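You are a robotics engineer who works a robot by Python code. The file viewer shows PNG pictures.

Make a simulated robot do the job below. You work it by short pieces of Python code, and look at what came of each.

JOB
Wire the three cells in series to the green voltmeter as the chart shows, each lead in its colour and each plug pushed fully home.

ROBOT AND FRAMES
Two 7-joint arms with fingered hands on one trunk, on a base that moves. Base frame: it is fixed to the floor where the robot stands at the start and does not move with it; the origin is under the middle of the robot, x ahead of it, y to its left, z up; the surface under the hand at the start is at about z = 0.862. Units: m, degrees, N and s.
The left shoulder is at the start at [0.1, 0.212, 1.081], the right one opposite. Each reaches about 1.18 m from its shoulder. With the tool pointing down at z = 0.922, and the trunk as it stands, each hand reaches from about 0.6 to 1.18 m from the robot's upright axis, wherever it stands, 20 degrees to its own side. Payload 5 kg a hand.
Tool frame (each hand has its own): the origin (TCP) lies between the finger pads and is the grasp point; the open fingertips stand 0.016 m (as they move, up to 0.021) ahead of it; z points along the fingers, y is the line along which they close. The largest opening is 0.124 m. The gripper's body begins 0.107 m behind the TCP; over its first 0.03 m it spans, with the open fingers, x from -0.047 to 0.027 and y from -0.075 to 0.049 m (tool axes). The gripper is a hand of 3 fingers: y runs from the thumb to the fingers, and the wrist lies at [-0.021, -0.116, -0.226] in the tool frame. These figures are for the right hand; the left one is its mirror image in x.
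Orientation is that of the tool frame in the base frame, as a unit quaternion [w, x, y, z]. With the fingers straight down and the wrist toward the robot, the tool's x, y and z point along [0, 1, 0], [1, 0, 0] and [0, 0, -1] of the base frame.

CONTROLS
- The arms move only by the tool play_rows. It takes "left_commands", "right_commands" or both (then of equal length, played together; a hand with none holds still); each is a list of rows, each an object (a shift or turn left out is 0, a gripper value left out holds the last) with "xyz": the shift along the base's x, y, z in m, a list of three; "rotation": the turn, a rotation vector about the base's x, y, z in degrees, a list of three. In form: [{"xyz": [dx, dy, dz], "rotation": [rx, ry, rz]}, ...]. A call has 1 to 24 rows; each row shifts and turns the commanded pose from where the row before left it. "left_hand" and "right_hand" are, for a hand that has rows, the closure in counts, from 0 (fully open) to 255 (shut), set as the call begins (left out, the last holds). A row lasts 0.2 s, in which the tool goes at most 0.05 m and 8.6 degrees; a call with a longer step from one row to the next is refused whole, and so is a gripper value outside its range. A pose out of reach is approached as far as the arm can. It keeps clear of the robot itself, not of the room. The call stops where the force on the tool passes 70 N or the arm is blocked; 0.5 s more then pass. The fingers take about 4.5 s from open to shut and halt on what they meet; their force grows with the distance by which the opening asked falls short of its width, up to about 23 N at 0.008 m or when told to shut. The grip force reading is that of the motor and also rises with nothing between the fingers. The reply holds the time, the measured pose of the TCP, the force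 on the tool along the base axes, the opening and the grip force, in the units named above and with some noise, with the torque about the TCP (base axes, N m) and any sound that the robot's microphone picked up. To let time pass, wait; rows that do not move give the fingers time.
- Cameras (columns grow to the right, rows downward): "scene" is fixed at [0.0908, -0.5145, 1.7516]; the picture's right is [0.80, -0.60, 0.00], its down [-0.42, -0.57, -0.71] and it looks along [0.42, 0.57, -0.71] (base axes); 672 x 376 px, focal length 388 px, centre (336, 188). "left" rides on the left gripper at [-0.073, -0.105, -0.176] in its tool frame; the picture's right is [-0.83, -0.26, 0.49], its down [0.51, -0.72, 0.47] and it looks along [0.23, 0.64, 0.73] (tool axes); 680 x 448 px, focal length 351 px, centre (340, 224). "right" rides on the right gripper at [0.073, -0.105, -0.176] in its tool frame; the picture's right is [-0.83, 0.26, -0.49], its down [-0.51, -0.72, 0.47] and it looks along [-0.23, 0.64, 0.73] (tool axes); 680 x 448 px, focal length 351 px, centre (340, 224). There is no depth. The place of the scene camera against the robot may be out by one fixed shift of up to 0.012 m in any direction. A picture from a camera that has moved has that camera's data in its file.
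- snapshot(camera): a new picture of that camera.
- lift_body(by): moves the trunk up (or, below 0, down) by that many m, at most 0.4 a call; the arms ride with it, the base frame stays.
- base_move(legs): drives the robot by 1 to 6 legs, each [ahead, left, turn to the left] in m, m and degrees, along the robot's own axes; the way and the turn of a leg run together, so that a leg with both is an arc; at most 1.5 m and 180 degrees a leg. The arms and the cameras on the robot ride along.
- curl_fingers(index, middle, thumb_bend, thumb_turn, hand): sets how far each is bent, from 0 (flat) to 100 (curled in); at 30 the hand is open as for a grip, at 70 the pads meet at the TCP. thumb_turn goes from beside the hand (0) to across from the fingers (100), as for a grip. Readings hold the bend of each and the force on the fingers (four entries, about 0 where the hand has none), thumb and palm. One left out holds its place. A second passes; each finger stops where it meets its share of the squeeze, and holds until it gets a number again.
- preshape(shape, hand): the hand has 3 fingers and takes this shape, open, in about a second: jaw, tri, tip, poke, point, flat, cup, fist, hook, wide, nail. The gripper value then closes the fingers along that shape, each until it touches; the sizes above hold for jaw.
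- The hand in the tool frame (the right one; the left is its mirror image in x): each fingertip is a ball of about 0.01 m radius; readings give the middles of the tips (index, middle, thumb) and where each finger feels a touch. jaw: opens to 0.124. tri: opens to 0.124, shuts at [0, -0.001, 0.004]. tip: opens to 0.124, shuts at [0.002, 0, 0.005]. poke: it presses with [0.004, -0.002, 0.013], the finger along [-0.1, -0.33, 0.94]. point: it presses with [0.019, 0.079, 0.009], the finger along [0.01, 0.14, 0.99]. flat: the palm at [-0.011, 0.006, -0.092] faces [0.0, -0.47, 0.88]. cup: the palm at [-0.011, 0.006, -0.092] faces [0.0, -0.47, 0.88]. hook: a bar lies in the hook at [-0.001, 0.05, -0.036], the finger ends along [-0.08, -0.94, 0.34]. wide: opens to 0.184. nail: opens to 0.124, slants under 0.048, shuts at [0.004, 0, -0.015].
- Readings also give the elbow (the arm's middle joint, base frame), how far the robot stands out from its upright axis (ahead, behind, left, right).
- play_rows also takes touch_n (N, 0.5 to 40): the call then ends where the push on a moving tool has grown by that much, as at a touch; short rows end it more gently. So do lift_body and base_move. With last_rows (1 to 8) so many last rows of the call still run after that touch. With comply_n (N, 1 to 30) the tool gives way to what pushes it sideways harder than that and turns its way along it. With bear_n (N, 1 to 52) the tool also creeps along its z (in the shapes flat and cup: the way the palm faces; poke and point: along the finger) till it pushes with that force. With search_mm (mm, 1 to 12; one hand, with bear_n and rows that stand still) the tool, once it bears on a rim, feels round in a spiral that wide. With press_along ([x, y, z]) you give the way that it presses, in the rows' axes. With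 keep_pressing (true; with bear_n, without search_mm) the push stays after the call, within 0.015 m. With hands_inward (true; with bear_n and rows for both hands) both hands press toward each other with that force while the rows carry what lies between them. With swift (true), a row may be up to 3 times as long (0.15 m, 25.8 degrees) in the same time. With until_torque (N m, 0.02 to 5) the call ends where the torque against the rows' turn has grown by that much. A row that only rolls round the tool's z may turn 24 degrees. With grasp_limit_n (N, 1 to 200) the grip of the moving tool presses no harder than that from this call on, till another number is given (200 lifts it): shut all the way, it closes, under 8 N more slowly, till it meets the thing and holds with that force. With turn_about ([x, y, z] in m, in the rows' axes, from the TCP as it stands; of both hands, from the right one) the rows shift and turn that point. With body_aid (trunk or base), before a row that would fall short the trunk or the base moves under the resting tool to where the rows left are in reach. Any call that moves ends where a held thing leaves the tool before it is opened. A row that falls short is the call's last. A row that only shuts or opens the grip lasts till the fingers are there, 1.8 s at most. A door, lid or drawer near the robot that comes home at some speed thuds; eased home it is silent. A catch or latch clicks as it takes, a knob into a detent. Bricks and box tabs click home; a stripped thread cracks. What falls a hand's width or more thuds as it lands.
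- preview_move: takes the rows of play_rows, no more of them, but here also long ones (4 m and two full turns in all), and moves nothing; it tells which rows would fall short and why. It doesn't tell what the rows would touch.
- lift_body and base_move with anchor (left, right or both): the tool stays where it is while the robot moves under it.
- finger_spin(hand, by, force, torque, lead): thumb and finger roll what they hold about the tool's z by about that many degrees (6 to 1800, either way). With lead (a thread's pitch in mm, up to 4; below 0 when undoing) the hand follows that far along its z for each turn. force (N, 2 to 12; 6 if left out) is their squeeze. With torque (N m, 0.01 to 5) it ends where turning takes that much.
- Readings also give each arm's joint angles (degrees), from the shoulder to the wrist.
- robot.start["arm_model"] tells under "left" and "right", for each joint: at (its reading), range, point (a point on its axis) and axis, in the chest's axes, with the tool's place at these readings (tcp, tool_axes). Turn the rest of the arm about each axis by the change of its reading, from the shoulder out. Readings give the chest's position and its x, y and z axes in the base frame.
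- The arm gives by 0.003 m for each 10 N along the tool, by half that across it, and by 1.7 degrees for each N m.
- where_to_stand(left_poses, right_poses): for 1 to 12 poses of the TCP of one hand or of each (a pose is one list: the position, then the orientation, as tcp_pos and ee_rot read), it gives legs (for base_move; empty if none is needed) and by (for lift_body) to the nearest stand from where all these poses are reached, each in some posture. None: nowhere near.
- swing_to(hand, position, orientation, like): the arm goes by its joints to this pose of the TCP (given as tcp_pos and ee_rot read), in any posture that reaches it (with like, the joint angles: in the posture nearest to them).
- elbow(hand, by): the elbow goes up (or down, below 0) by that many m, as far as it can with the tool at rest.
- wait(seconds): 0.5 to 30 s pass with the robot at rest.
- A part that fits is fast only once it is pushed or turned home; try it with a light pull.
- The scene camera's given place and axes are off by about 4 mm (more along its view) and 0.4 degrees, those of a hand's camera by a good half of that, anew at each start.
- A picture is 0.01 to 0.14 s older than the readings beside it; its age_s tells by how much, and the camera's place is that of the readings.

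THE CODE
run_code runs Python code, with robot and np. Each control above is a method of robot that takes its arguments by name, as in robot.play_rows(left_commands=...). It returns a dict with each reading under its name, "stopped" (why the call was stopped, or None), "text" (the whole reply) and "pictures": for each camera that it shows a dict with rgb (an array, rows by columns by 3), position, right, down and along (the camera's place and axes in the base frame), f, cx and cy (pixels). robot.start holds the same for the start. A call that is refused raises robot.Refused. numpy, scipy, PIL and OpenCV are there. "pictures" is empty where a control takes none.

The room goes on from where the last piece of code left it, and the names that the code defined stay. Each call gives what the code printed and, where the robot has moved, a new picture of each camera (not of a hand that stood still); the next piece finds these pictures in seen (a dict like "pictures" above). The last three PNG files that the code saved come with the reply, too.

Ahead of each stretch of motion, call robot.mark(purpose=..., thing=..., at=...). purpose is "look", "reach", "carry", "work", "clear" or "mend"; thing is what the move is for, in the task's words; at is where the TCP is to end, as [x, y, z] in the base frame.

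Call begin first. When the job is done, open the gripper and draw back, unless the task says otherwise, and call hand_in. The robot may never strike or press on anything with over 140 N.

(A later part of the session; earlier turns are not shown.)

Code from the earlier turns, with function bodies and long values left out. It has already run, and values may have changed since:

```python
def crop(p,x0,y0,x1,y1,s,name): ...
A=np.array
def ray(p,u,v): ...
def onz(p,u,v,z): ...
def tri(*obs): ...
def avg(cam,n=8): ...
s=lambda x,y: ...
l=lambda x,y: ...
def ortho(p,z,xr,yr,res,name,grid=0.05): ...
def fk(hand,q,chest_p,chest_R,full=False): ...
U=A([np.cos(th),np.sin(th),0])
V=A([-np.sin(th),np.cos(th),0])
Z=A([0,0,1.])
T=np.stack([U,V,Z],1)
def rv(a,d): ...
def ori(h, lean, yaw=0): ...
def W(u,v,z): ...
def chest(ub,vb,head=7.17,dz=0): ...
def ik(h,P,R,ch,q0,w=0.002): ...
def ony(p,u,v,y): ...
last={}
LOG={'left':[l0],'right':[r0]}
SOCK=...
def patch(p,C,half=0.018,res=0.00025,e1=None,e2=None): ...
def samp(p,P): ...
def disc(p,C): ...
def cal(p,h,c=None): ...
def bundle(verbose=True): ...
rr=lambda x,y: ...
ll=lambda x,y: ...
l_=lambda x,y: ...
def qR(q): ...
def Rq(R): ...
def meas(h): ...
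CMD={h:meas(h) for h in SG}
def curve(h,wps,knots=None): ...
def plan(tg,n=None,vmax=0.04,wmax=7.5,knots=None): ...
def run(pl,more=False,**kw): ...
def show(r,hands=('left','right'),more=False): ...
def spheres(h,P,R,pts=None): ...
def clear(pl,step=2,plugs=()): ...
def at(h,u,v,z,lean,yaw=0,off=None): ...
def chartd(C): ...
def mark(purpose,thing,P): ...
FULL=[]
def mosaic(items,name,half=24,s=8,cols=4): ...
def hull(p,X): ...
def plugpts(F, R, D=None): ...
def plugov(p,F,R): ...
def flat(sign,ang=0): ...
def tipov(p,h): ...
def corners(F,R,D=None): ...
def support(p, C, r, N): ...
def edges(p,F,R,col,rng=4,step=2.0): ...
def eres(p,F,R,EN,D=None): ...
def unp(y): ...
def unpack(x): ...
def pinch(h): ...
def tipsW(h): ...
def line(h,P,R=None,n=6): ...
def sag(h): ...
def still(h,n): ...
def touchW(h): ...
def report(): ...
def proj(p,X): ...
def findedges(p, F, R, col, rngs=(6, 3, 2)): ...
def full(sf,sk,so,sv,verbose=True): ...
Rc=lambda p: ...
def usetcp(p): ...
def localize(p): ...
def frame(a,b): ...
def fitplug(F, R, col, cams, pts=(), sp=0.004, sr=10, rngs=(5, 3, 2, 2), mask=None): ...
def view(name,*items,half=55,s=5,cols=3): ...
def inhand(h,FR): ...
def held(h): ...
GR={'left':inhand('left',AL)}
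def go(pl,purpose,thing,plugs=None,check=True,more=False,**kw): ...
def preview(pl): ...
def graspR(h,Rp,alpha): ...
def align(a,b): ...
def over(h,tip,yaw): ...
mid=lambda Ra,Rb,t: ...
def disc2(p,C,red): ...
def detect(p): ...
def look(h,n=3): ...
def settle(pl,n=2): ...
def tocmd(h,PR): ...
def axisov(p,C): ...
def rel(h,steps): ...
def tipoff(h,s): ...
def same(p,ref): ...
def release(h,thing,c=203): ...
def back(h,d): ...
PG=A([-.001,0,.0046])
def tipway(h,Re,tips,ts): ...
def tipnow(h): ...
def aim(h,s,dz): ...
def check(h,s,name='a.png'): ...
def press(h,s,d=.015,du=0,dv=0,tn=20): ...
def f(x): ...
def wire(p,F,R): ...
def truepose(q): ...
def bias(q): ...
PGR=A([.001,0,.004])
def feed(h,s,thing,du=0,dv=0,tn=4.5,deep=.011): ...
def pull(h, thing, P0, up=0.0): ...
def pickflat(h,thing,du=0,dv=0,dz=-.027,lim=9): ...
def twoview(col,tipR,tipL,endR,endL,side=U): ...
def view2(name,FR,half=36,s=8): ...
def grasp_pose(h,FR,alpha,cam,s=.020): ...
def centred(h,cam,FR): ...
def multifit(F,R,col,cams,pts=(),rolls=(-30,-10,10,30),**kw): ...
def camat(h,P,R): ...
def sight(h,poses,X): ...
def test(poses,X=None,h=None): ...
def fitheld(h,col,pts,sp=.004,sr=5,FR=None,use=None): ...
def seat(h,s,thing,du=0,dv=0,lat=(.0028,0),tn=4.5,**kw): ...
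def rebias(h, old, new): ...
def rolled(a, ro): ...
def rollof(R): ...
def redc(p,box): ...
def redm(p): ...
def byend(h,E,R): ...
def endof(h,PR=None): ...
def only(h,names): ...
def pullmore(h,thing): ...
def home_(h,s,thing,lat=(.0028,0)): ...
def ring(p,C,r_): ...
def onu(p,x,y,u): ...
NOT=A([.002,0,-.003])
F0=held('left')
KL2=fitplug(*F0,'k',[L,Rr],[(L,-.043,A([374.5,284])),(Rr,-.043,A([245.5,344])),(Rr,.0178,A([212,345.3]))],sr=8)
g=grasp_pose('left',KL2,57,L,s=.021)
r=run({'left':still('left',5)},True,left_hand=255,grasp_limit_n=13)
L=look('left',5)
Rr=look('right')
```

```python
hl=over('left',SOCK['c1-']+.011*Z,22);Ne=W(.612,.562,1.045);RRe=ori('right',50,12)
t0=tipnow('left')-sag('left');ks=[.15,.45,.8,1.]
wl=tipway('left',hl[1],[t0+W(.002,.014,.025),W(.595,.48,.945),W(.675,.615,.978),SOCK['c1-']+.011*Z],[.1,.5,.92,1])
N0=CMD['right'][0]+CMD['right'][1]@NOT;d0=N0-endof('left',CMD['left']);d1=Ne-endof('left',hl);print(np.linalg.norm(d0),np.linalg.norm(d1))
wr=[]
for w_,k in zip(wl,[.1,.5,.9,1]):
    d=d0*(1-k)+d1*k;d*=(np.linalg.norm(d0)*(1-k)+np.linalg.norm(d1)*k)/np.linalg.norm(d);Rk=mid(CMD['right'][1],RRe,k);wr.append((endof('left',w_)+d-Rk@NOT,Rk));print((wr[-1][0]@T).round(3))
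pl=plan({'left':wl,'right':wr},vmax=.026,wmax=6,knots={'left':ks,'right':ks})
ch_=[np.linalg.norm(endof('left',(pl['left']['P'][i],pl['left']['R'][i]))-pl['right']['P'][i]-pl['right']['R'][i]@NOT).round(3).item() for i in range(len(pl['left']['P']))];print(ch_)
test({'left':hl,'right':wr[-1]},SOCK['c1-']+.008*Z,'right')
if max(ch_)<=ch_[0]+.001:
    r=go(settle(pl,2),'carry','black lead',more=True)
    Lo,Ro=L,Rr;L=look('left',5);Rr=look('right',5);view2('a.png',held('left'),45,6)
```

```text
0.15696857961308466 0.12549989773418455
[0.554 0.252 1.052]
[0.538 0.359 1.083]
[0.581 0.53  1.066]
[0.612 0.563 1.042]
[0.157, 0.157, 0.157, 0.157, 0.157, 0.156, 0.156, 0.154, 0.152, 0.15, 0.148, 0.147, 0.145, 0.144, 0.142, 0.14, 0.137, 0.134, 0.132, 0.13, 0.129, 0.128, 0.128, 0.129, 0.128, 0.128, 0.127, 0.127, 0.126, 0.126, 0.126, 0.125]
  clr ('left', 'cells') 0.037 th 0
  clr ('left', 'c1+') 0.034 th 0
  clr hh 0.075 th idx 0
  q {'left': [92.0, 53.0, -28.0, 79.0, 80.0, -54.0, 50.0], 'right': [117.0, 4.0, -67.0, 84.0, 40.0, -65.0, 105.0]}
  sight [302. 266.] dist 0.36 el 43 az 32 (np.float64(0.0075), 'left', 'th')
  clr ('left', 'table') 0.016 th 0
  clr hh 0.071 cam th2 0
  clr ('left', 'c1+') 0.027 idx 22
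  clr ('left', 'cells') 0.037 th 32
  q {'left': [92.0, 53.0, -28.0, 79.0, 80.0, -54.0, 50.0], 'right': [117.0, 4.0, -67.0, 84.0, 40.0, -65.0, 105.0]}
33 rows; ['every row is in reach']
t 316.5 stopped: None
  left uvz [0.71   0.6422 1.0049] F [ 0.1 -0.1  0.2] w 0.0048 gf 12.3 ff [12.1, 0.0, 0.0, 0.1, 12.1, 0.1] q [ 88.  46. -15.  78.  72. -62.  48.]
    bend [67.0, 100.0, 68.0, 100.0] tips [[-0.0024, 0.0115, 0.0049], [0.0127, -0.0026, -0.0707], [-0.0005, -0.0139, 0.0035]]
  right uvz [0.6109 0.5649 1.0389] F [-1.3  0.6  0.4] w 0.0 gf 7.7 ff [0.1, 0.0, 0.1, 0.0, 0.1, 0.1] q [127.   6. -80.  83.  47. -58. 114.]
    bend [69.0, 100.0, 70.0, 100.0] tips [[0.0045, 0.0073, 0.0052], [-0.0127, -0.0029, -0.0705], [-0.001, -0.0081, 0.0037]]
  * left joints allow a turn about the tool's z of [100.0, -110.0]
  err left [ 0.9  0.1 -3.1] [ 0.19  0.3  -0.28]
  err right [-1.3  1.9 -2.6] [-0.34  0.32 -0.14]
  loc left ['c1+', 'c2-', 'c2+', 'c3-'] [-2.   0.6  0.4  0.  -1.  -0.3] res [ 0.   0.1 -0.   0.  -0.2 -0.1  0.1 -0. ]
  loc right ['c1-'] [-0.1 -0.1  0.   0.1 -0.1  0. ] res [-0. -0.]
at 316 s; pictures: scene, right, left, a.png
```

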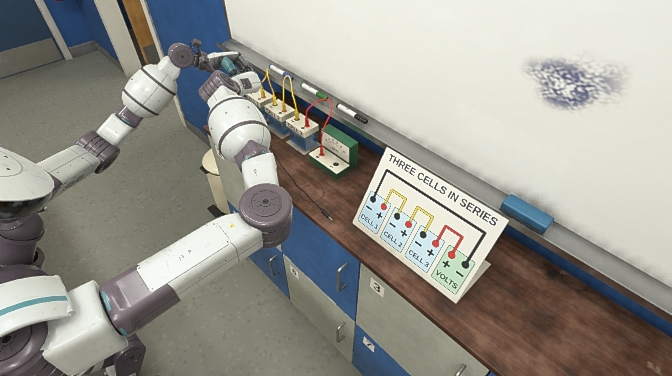

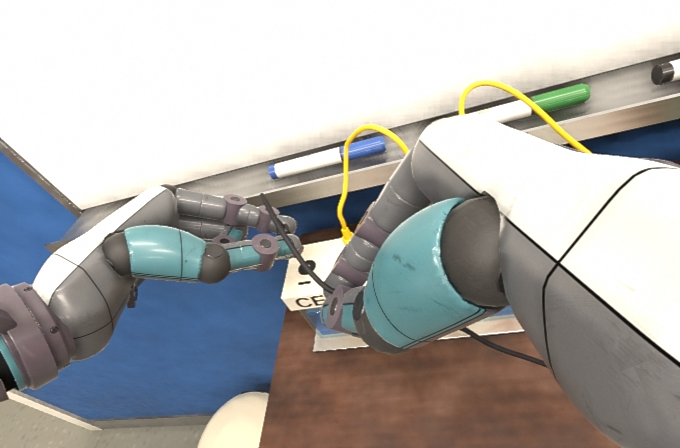

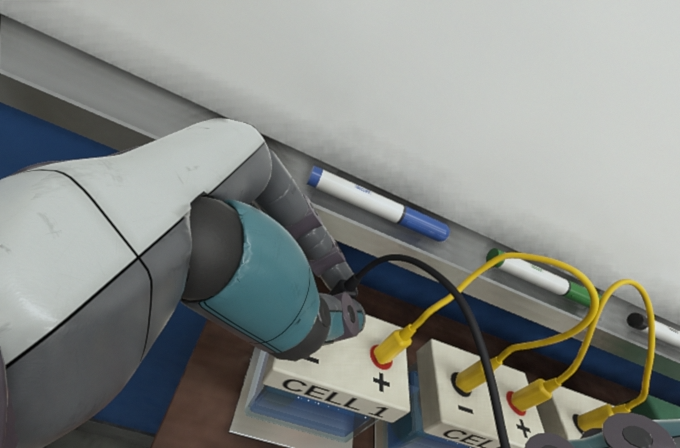

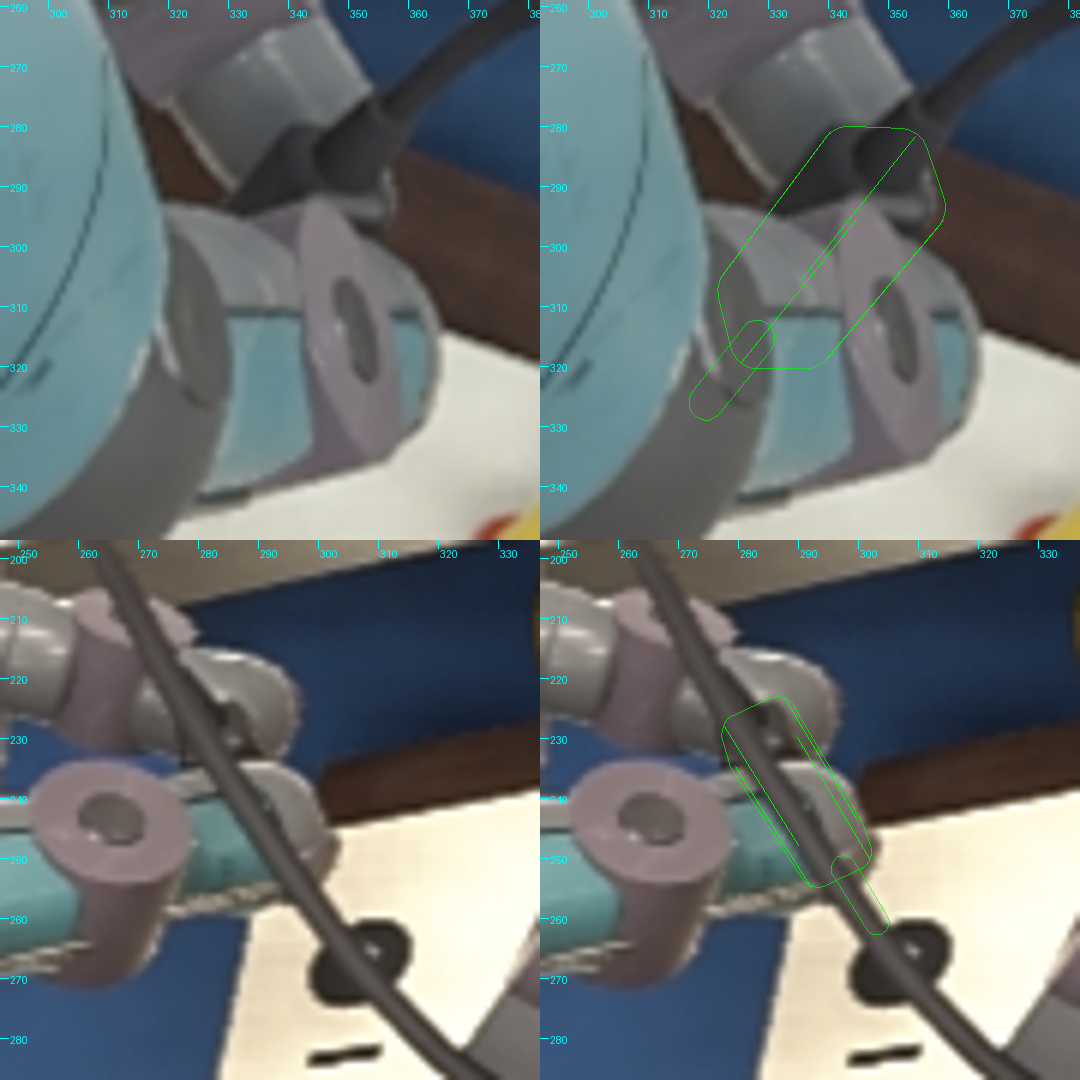

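```python
hr=at('right',.612,.566,1.035,55,-2,NOT);test({'left':CMD['left'],'right':hr},SOCK['c1-']+.008*Z,'right')
C_,r_,nm_=spheres('right',*hr);j=((C_@U)+r_).argmax();print((C_[j]@T).round(3),r_[j],nm_[j])
r=go(settle(plan({'right':[hr]},wmax=6),2),'look','black lead plug over cell 1 minus socket')
L=look('left',5);Rr=look('right',6);view2('a.png',held('left'),36,8)
```

```text
clr ('left', 'cells') 0.037 th 0
  clr ('left', 'c1+') 0.034 th 0
  clr hh 0.066 th idx 0
  q {'left': [90.0, 51.0, -24.0, 79.0, 77.0, -57.0, 49.0], 'right': [115.0, 6.0, -66.0, 80.0, 54.0, -50.0, 88.0]}
  sight [336. 247.] dist 0.35 el 40 az 41 (np.float64(0.0033), 'right', 'idx')
[0.64  0.479 1.087] 0.032 palm
  clr hh 0.066 th idx 4
  q {'right': [115.0, 6.0, -66.0, 80.0, 54.0, -50.0, 88.0]}
6 rows; ['every row is in reach']
t 317.7 stopped: None
  right uvz [0.6122 0.5695 1.0313] F [-0.5  0.4  0.2] w 0.0 gf 7.9 ff [0.0, 0.0, 0.1, 0.0, 0.0, 0.0] q [123.   9. -78.  80.  60. -43.  96.]
  err right [ 0.2  2.2 -0.3] [-0.22  0.27 -0.36]
  loc left ['c1+', 'c2-', 'c2+'] [-1.7  0.7  0.4 -0.1 -1.1  0.3] res [-0.   0.   0.   0.1 -0.1 -0.1]
  loc right ['c1-'] [ 0.2  1.6 -0.1 -1.   0.1 -0. ] res [0.  0.1]
at 318 s; pictures: scene, right, a.png
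```

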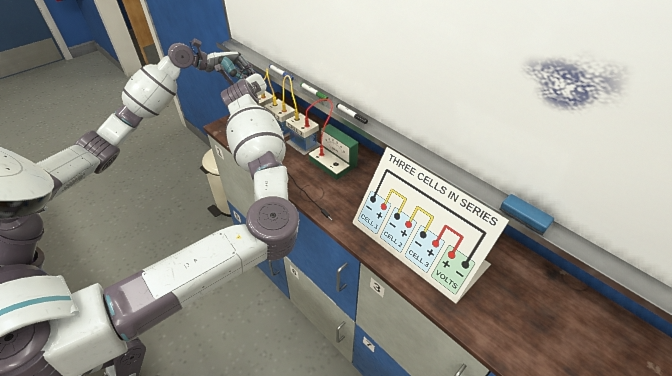

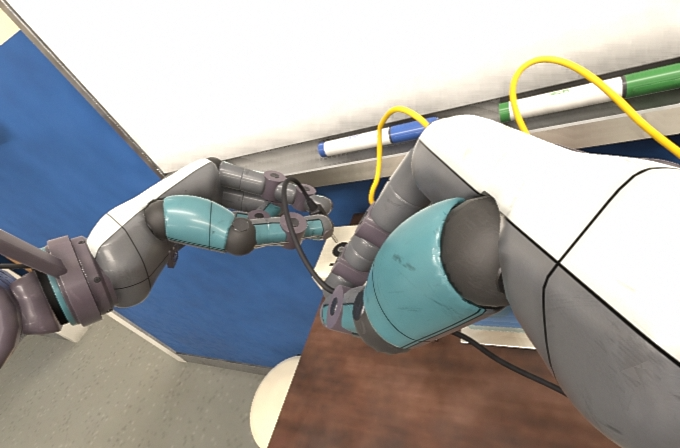

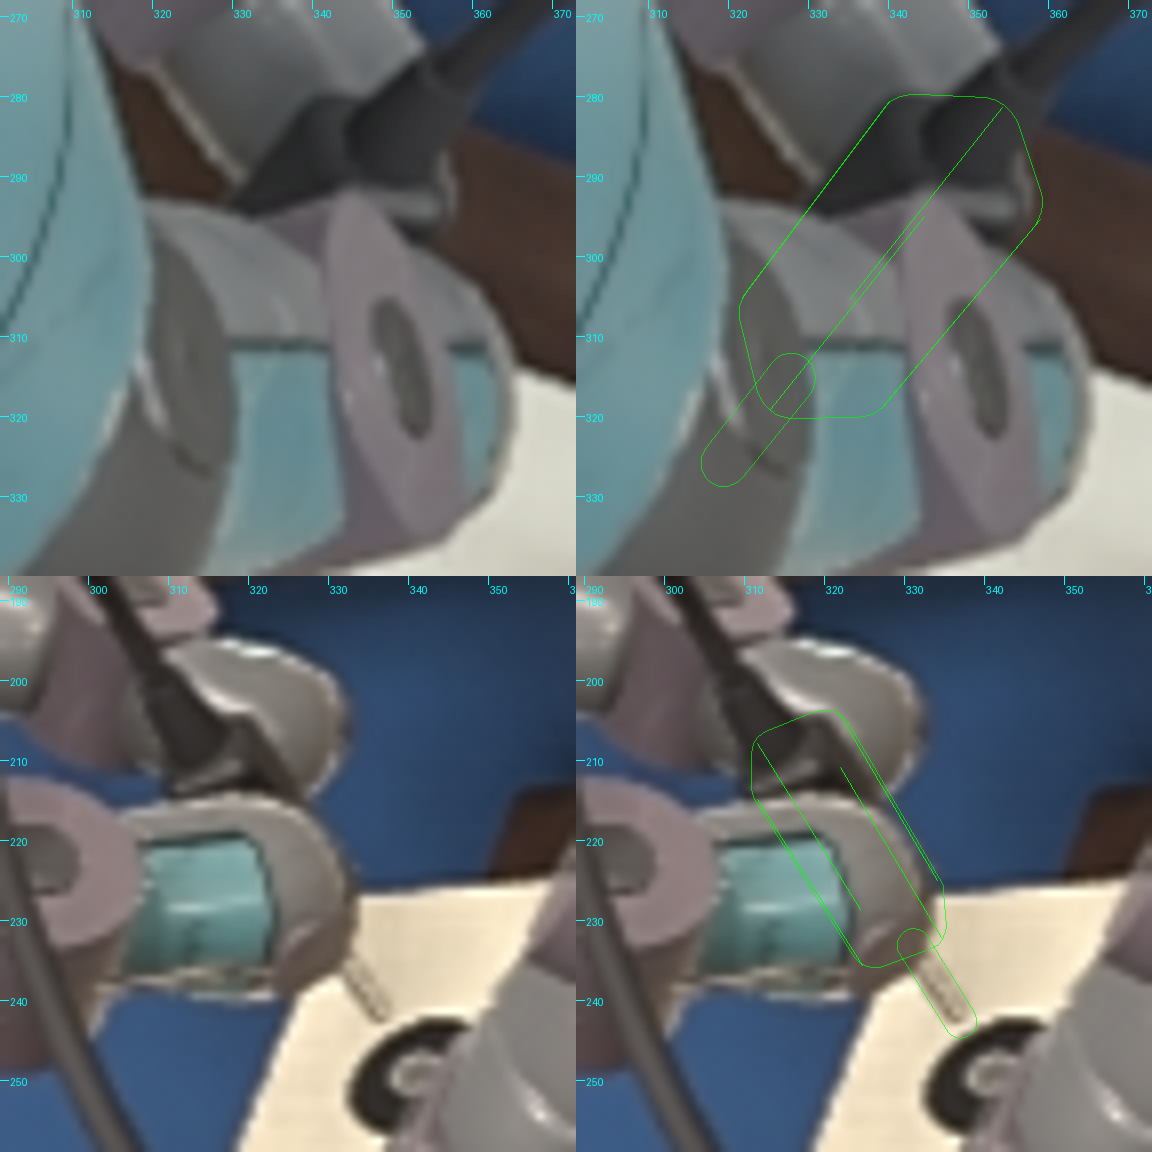

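```python
C=SOCK['c1-'];c0=proj(Rr,C);print(c0,[(proj(Rr,C+.001*d)-c0).round(2) for d in (U,V,Z)])
X,e=tri((L,356,278),(Rr,308.3,200.5));print(((X-C)@T*1e3).round(1),e,bias(L)@T)
F3=fitheld('left','k',[(Rr,.0178,A([337.3,243])),(L,-.043,A([356,278])),(Rr,-.043,A([308.3,200.5]))]);print(tipoff('left','c1-'));view2('b.png',F3,36,7)
mosaic([(Rr,(339,246),[]),(Rr,(339,246),[ring(Rr,C,.002),ring(Rr,C,.0035),ring(Rr,C,.009)]+axisov(Rr,C))],'a.png',16,16,2)
```

```text
[341.258  249.5298] [array([ 0.28, -0.78]), array([-0.87,  0.03]), array([-0.4 , -0.64])]
[-0.7  2.1 68.2] [array([ 0.3, -0.6]), array([0. , 0.5])] [ 0.0001  0.0012 -0.0019]
  axis [ 0.049  0.004 -0.999] [27, 15]
  tips in plug frame mm [[-20.8, 12.1, -0.3], [-21.4, -13.4, -0.3]]
[2.5 2.1 7.2]
at 318 s; pictures: b.png, a.png
```

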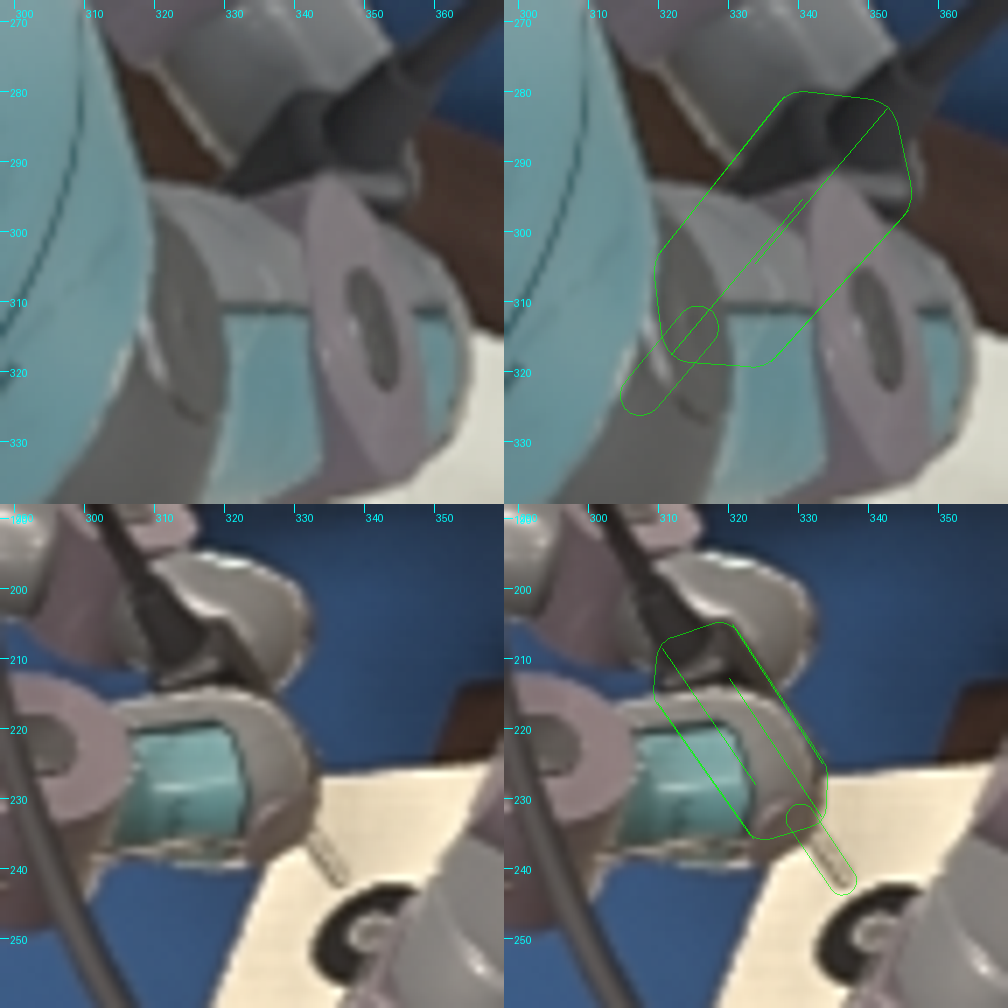

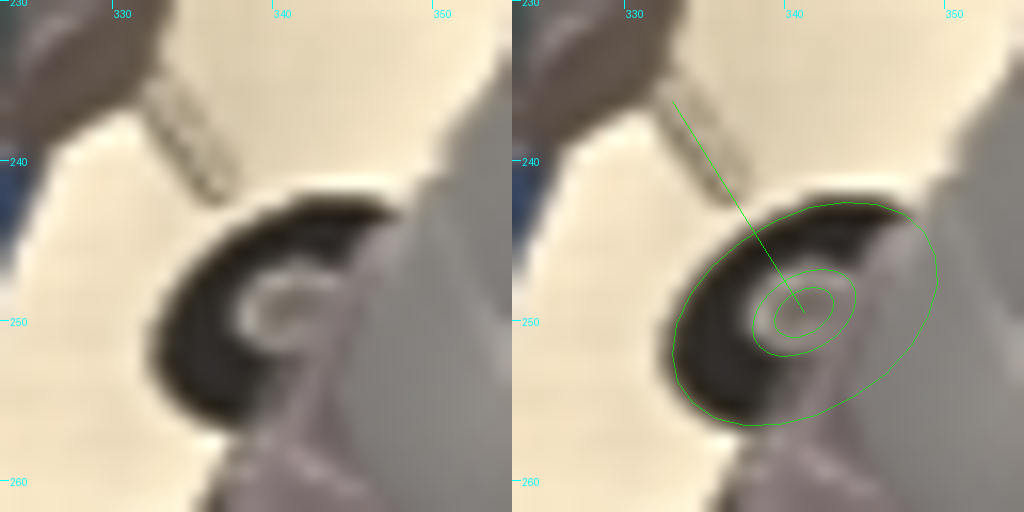

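```python
GR['left']=inhand('left',(F3[0]+W(-.0005,-.0004,.0006),F3[1]))
g=aim('left','c1-',.0025)
r=go(settle({'left':line('left',*g,3)},2),'carry','black lead',check=False)
Lo,Ro=L,Rr;L=look('left',5);Rr=look('right',6);print(tipoff('left','c1-'),((rebias('left',Lo,L)[0]-held('left')[0])@T*1e3).round(1),A(last['left_mean force'])@T,bias(L)@T)
mosaic([(Rr,(339,244),[]),(Rr,(339,244),[ring(Rr,C,.002),ring(Rr,C,.009)]+axisov(Rr,C)+plugov(Rr,*held('left')))],'a.png',16,16,2)
```

```text
t 318.9 stopped: None
  left uvz [0.7084 0.6411 1.0012] F [ 0.5  0.6 -0.7] w 0.0048 gf 13.0 ff [12.2, 0.0, 0.0, 0.1, 12.1, 0.1] q [ 89.  46. -16.  78.  72. -65.  49.]
  * left joints allow a turn about the tool's z of [100.0, -110.0]
  err left [-0.8  0.5 -1.6] [-0.02  0.31 -0.12]
  loc left ['c1+', 'c2-', 'c2+'] [-2.1  1.   1.  -0.  -2.   0.2] res [ 0.   0.1  0.1  0.1 -0.2 -0.1]
  loc right ['c1-'] [ 0.2  1.5 -0.1 -0.9  0.1 -0. ] res [0.  0.1]
[-1.7 -0.1  4.2] [ 1.1  0.5 -0.6] [-0.3212  0.0908 -0.14  ] [ 0.0012  0.0017 -0.0024]
at 319 s; pictures: scene, left, a.png
```

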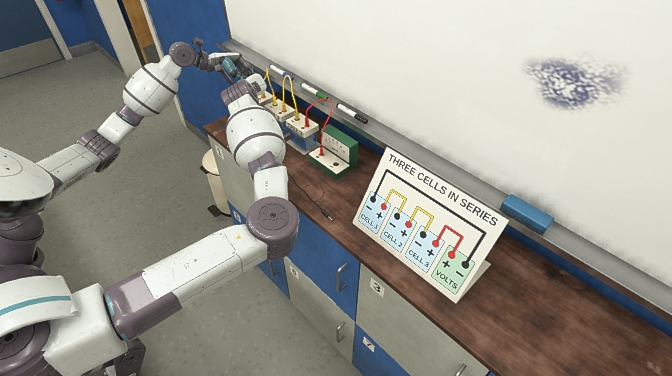

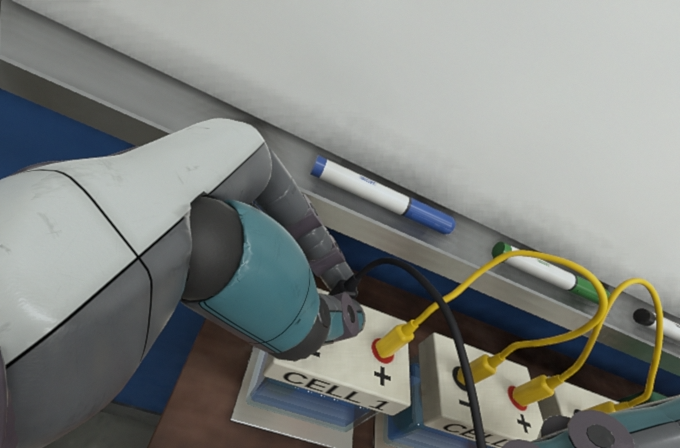

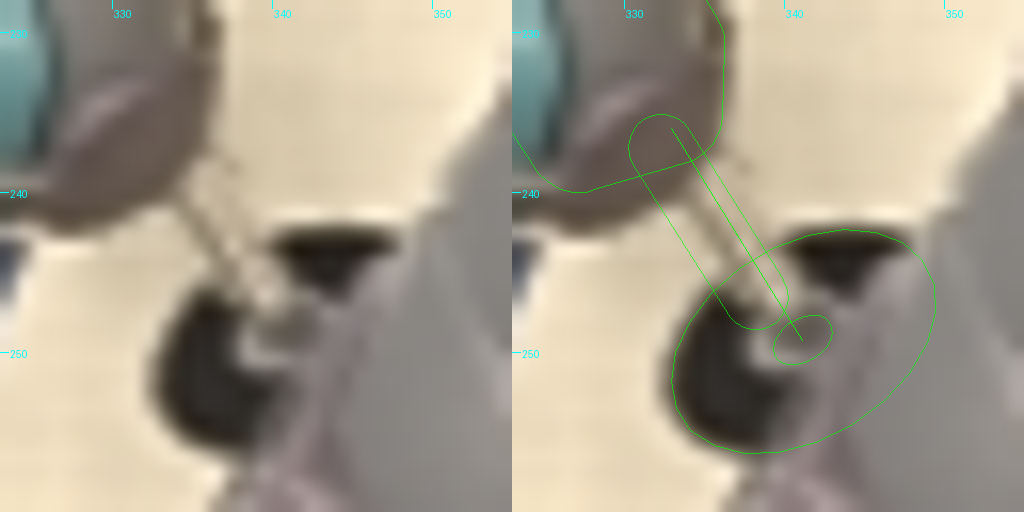

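```python
def settip(h,s,off):
    F,R=held(h);GR[h]=inhand(h,(SOCK[s]+W(*off)*1e-3-.018*R[:,0],R))
settip('left','c1-',(-.4,-.3,3.2))
r=seat('left','c1-','black lead',lat=(.0027,.0008));print(FULL)
L=look('left');Rr=look('right',5);mosaic([(Rr,(335,238),[]),(L,(340,292),[])],'a.png',25,12,2)
```

```text
t 320.8 stopped: stopped in row 7 (left hand): the force on the tool changed by as much as was asked; the commanded pose now lies on the row's line, as far along as the tool got
  left uvz [0.7103 0.6416 0.9965] F [-0.1  0.2 -0.1] w 0.0048 gf 12.7 ff [12.6, 0.0, 0.1, 0.0, 12.6, 0.0] q [ 88.  46. -16.  77.  72. -64.  49.]
    bend [66.0, 100.0, 68.0, 100.0] tips [[-0.0029, 0.0123, 0.0055], [0.0127, -0.0026, -0.0707], [-0.0006, -0.0138, 0.0038]]
  * left joints allow a turn about the tool's z of [100.0, -110.0]
  * stopped in row 7 (left hand) the force on the tool changed by as much as was asked; the commanded pose now lies on the row's line, as far along as the tool got
  err left [0.8 0.7 7.9] [ 0.13  0.25 -0.12]
tip [ 1.6  0.3 -1.5]
NOT IN
['c2-', 'c1+', 'c3-', 'c2+', 'm+', 'c3+']
  loc left ['c1+', 'c2-', 'c2+'] [-1.7  0.6  1.   0.2 -1.6  0.1] res [ 0.   0.   0.   0.1 -0.1 -0.2]
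at 321 s; pictures: scene, left, a.png
```

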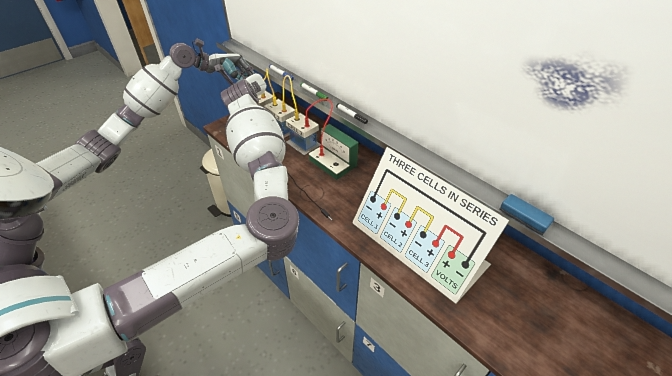

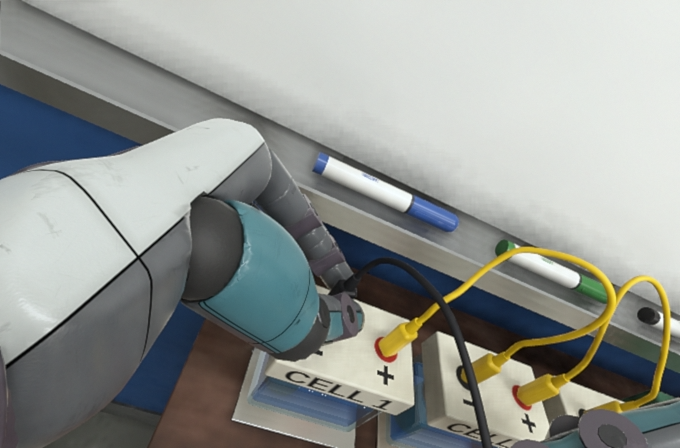

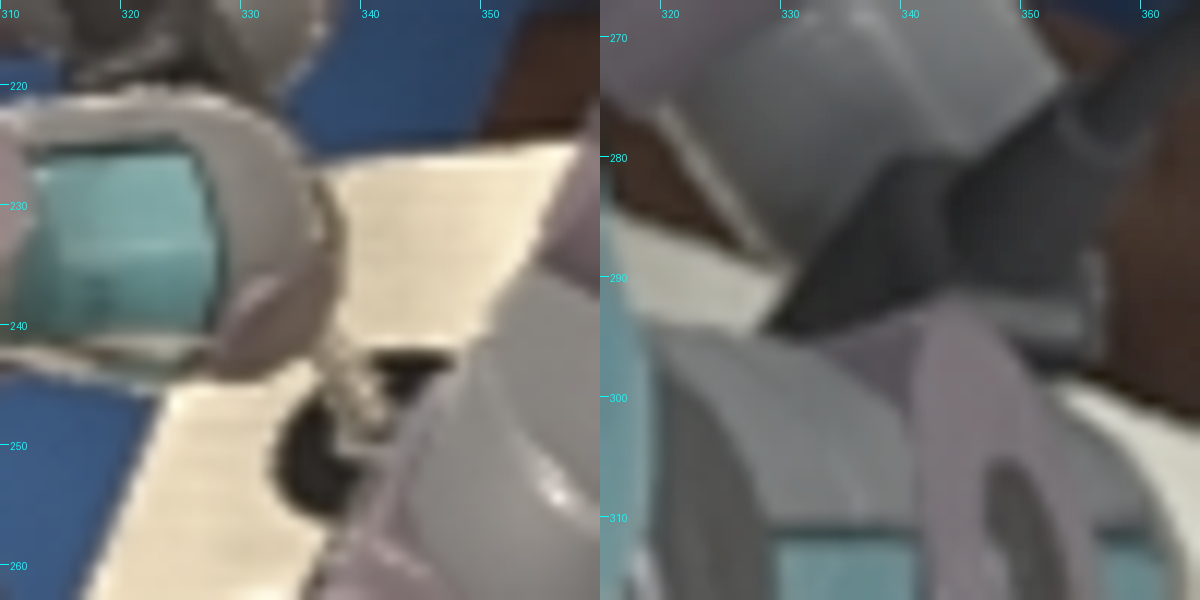

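```python
Rr=look('right',10);R1_=detect(LOG['right'][-3]);R2_=detect(LOG['right'][-4])
ov=[ring(R1_,C,.002),ring(R1_,C,.009)]+axisov(R1_,C)
mosaic([(R2_,(339,244),[]),(R1_,(339,244),[]),(Rr,(339,244),[]),(Rr,(339,244),ov)],'a.png',14,18,2)
print(((rebias('left',Lo,L)[0]-held('left')[0])@T*1e3).round(1),bias(L)@T)
```

```text
loc right ['c1-'] [ 0.2  1.7 -0.1 -1.   0.1 -0. ] res [0.  0.1]
  loc right ['c1-'] [ 0.2  1.5 -0.1 -0.9  0.1 -0. ] res [0.  0.1]
  loc right ['c1-'] [ 0.2  1.6 -0.1 -1.   0.1 -0. ] res [0.  0.1]
[-0.1  0.1  0. ] [ 0.      0.0014 -0.0018]
at 321 s; pictures: a.png
```

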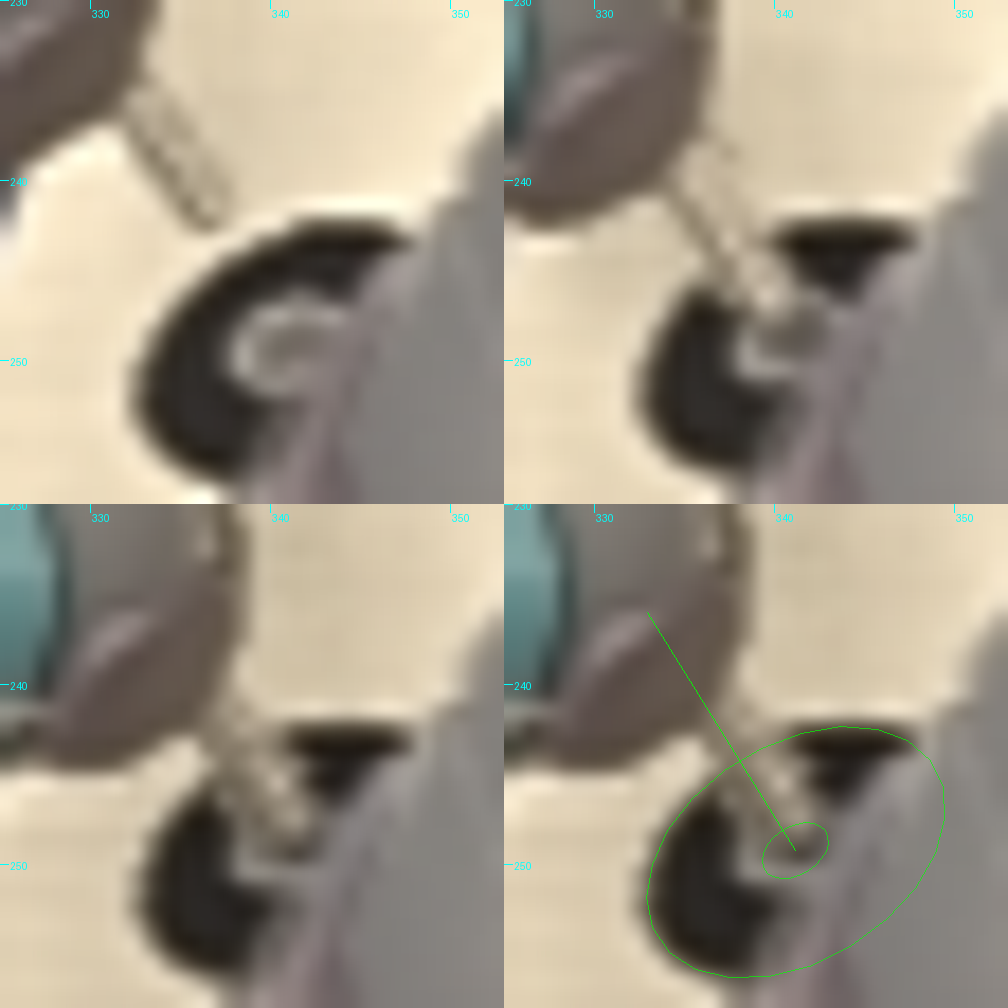

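```python
mark('work','black lead',meas('left')[0]-.0165*Z)
r=run({'left':rel('left',[(-.0006,0,0),(-.0002,0,-.001),(0,0,-.001)]+[(.0001,0,-.0015)]*5)},True,touch_n=6);print(tipoff('left','c1-'))
if tipoff('left','c1-')[2]<-5.5:
    r=home_('left','c1-','black lead',lat=(.0027,.0008));print(FULL)
L=look('left');Rr=look('right',6);mosaic([(Rr,(335,238),[]),(L,(340,292),[])],'a.png',25,12,2)
```

```text
t 322.9 stopped: None
  left uvz [0.7092 0.6417 0.9889] F [ 0.1 -0.1  2.1] w 0.0052 gf 13.0 ff [12.5, 0.0, 0.0, 0.1, 13.0, 0.1] q [ 88.  46. -16.  77.  72. -64.  48.]
    bend [66.0, 100.0, 68.0, 100.0] tips [[-0.0029, 0.0123, 0.0055], [0.0127, -0.0026, -0.0707], [-0.0008, -0.0142, 0.0035]]
  * left joints allow a turn about the tool's z of [100.0, -110.0]
  err left [-0.8  0.1  1.9] [-0.08 -0.02 -0.18]
[ 0.5  0.3 -9.1]
t 326.0 stopped: None
  left uvz [0.7107 0.6411 0.9777] F [-1.5 -3.1 16.2] w 0.0064 gf 13.4 ff [14.0, 0.0, 0.0, 0.0, 15.9, 0.1] q [ 86.  45. -15.  77.  72. -63.  47.]
    bend [68.0, 100.0, 68.0, 100.0] tips [[-0.0036, 0.0113, 0.0056], [0.0127, -0.0026, -0.0707], [-0.0016, -0.0146, 0.0038]]
  * left joints allow a turn about the tool's z of [90.0, -110.0]
  * heard snap
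  err left [-2.1 -1.2 10.1] [-0.13 -0.42 -0.05]
tip [  2.3  -0.3 -20.3]
t 327.7 stopped: None
  left uvz [0.7111 0.6408 0.9804] F [-2.7 -1.8 -3.2] w 0.0059 gf 13.0 ff [10.8, 0.0, 0.0, 0.0, 13.8, 0.1] q [ 87.  46. -16.  77.  71. -64.  48.]
  * left joints allow a turn about the tool's z of [100.0, -110.0]
  err left [ 0.3 -1.  -0.9] [ 0.06  0.08 -0.03]
rise mm [ 0.5 -0.4  2.7]
pull [-2.75, -2.1, -2.17]
['c2-', 'c1+', 'c3-', 'c2+', 'm+', 'c3+', 'c1-']
  loc left ['c1+', 'c2-', 'c2+'] [-2.2  1.1  0.8 -0.1 -1.6 -0. ] res [-0.   0.1 -0.   0.1 -0.1 -0.2]
at 328 s; pictures: scene, left, a.png
```

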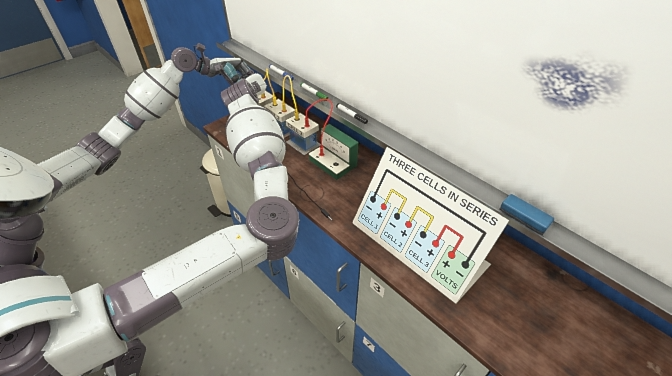

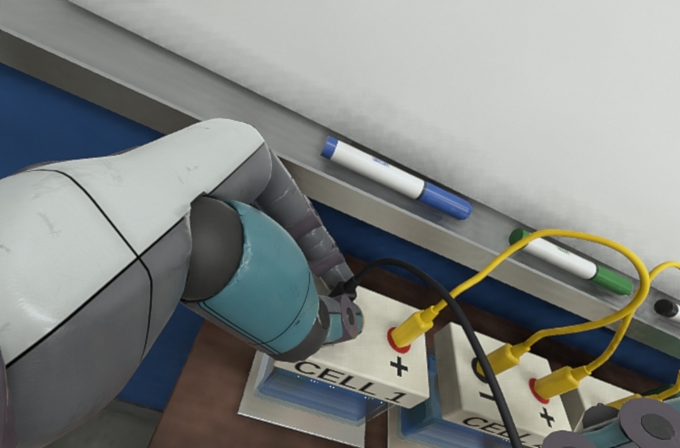

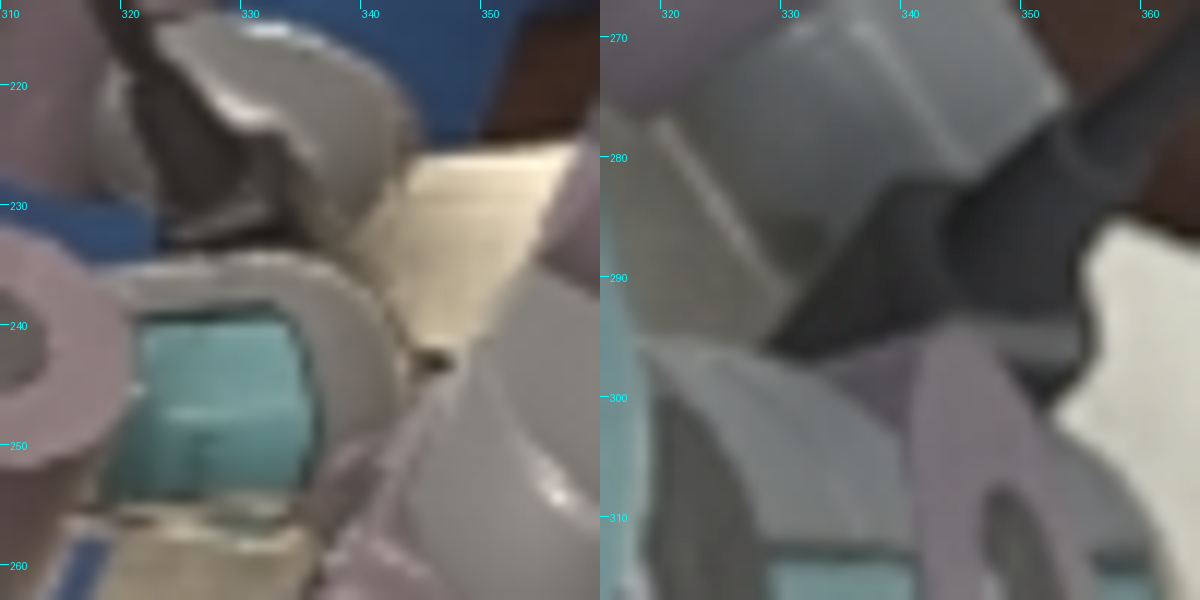

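```python
SC=avg('scene',10);crop(SC,260,130,370,240,9,'s.png')
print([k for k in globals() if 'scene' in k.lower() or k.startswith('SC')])
for s_ in ('m-','m+','c3+'): print(s_,proj(SC,SOCK[s_]).round(1))
crop(Rr,380,250,680,448,3,'r.png')
```

```text
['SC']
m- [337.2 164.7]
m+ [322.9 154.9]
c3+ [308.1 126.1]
at 328 s; pictures: s.png, r.png
```

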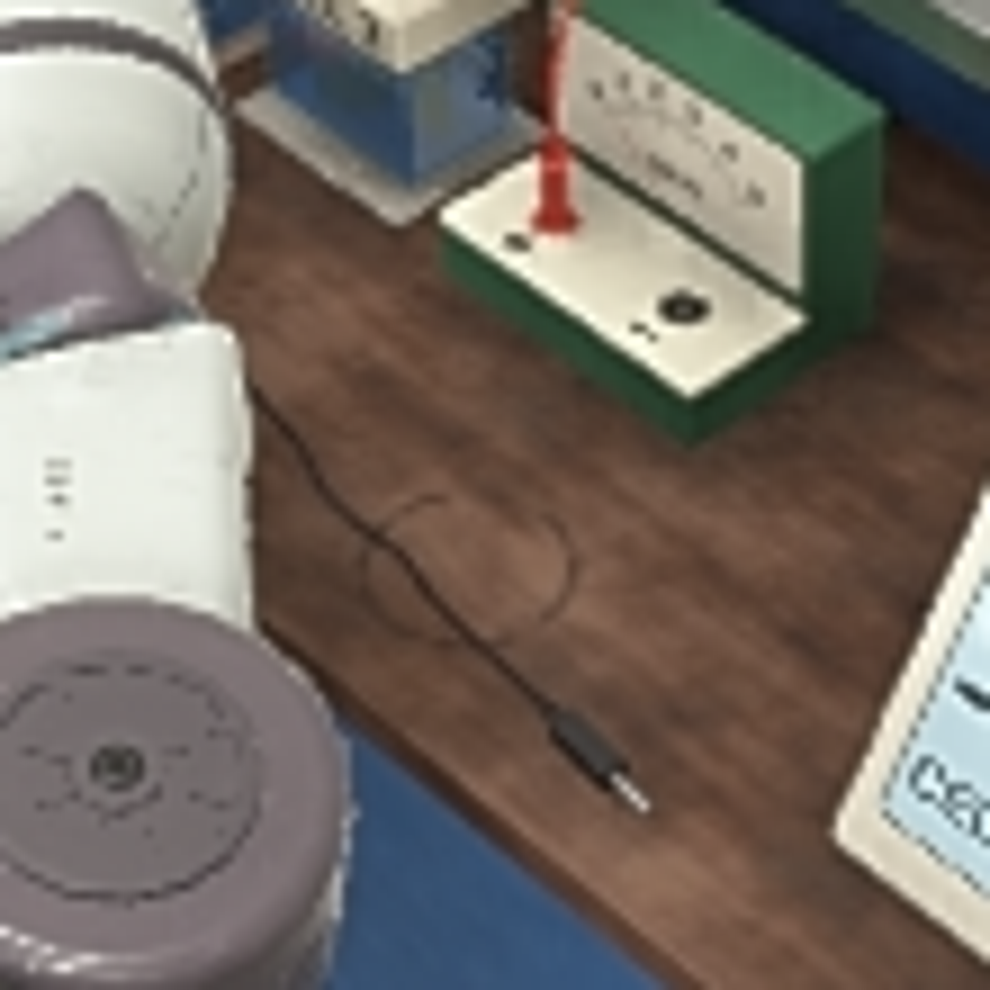

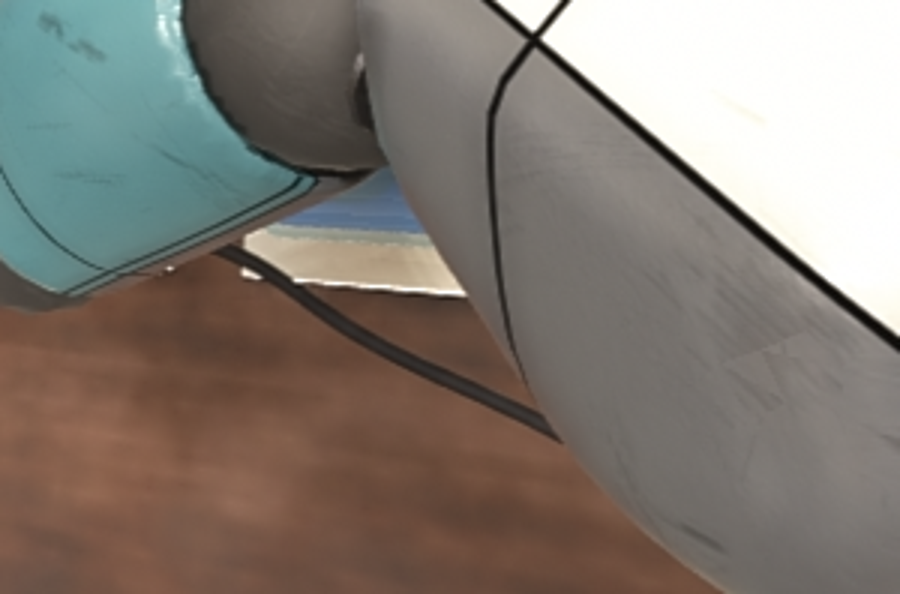

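```python
dx=A([337.2,164.7])-A([260+684/9,130+309/9]);print(dx,A([322.9,154.9])-A([260+556/9,130+220/9]))
sp=lambda x,y,z: onz(SC,*(A([260+x/9,130+y/9])+dx),z)
kt=sp(652,812,.867);km=sp(588,752,.867);print(kt@T,km@T,np.linalg.norm(kt-km))
for q in [(545,712),(470,640),(400,553),(335,503),(295,445),(250,385)]: print((sp(*q,.863)@T).round(3))
for q in [(452,333),(478,347),(510,368),(566,395)]: print((onu(Rr,*q,.605)@T).round(3))
```

```text
[1.2    0.3667] [1.1222 0.4556]
[0.5359 0.0199 0.867 ] [0.5384 0.0537 0.867 ] 0.0338973185399035
[0.542 0.08  0.863]
[0.546 0.122 0.863]
[0.556 0.171 0.863]
[0.556 0.206 0.863]
[0.564 0.24  0.863]
[0.573 0.276 0.863]
[0.605 0.511 1.008]
[0.605 0.5   0.994]
[0.605 0.486 0.971]
[0.605 0.459 0.942]
at 328 s; pictures: none, as the robot has not moved
```

```python
mark('clear','black lead',meas('left')[0]);r=run({'left':still('left',2),'right':still('right',2)},left_hand=204,right_hand=207)
Rk=frame(kt-km,U);KRp=(km+.016*Rk[:,0],Rk);kc=(km-.003*Rk[:,0])@T
hr=at('right',kc[0],kc[1],.898,0,4,PGR);hl=at('left',.553,.275,.995,42,-4,PG)
b=back('left',.04);br=back('right',.04)
pl=plan({'right':[br,(W(.56,.25,1.0),mid(br[1],hr[1],.55)),(hr[0]+W(0,.015,.025),mid(br[1],hr[1],.95)),hr],
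         'left':[b,(W(.61,.63,1.055),mid(b[1],hl[1],.4)),(W(.56,.45,1.035),mid(b[1],hl[1],.8)),hl]},vmax=.04,knots={'right':[.12,.55,.88,1],'left':[.14,.38,.68,1]})
r=go(settle(pl,2),'reach','black lead',more=True)
L=look('left',4);Rr=look('right',4);view2('a.png',KRp,45,6)
```

```text
t 329.4 stopped: None
  left uvz [0.7109 0.6423 0.9812] F [-0.6 -0.2 -0.3] w 0.0237 gf 0.0 ff [0.1, 0.0, 0.0, 0.0, 0.1, 0.0] q [ 87.  46. -16.  77.  72. -64.  48.]
  right uvz [0.6108 0.5701 1.0294] F [-0.6 -0.4  0.5] w 0.0242 gf 0.1 ff [0.0, 0.0, 0.0, 0.0, 0.0, 0.0] q [123.   9. -78.  80.  60. -43.  96.]
  * left joints allow a turn about the tool's z of [100.0, -110.0]
  err left [ 0.1  0.5 -0.1] [-0.03 -0.04 -0.05]
  err right [-1.1  2.8 -2.2] [-0.26  0.16 -0.31]
  clr ('left', 'cells') 0.01 idx 0
  clr ('left', 'c1+') 0.032 th 0
  clr ('left', 'c1-') -0.004 th 2
  clr hh 0.073 th2 idx 0
  clr ('right', 'table') 0.025 idx 29
  q {'right': [121.0, 48.0, -78.0, 110.0, 57.0, -82.0, 63.0], 'left': [106.0, 46.0, -55.0, 107.0, 72.0, -61.0, 67.0]}
29 rows; ['every row is in reach']
t 337.1 stopped: None
  right uvz [0.5381 0.0583 0.9005] F [ 0.   0.4 -0.7] w 0.0235 gf 0.1 ff [0.0, 0.1, 0.0, 0.0, 0.0, 0.0] q [133.  49. -92. 110.  61. -75.  67.]
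    bend [61.0, 93.0, 62.0, 100.0] tips [[0.0025, 0.0215, 0.0053], [-0.0123, -0.0044, -0.0562], [-0.0001, -0.0233, 0.0023]]
  left uvz [0.5526 0.2792 0.9988] F [0.6 0.9 0. ] w 0.0237 gf 0.0 ff [0.0, 0.0, 0.0, 0.0, 0.0, 0.1] q [ 92.  35. -32. 107.  63. -76.  60.]
    bend [61.0, 93.0, 62.0, 100.0] tips [[-0.0019, 0.0216, 0.005], [0.0124, -0.0039, -0.056], [0.0005, -0.0227, 0.0036]]
  * left joints allow a turn about the tool's z of [210.0, -130.0]
  err right [-0.5  2.6 -1.5] [ 0.09  0.07 -0.25]
  err left [-0.7  0.4  1.1] [ 0.1  -0.31 -0.1 ]
  loc left ['m-'] [-0.7 -0.4  0.   0.4 -0.6 -0. ] res [-0.1 -0. ]
  loc right ['m+', 'm-'] [ 0.7  0.5 -0.1 -0.2  0.4 -0.2] res [-0.1  0.1  0.2 -0. ]
at 337 s; pictures: scene, right, left, a.png
```

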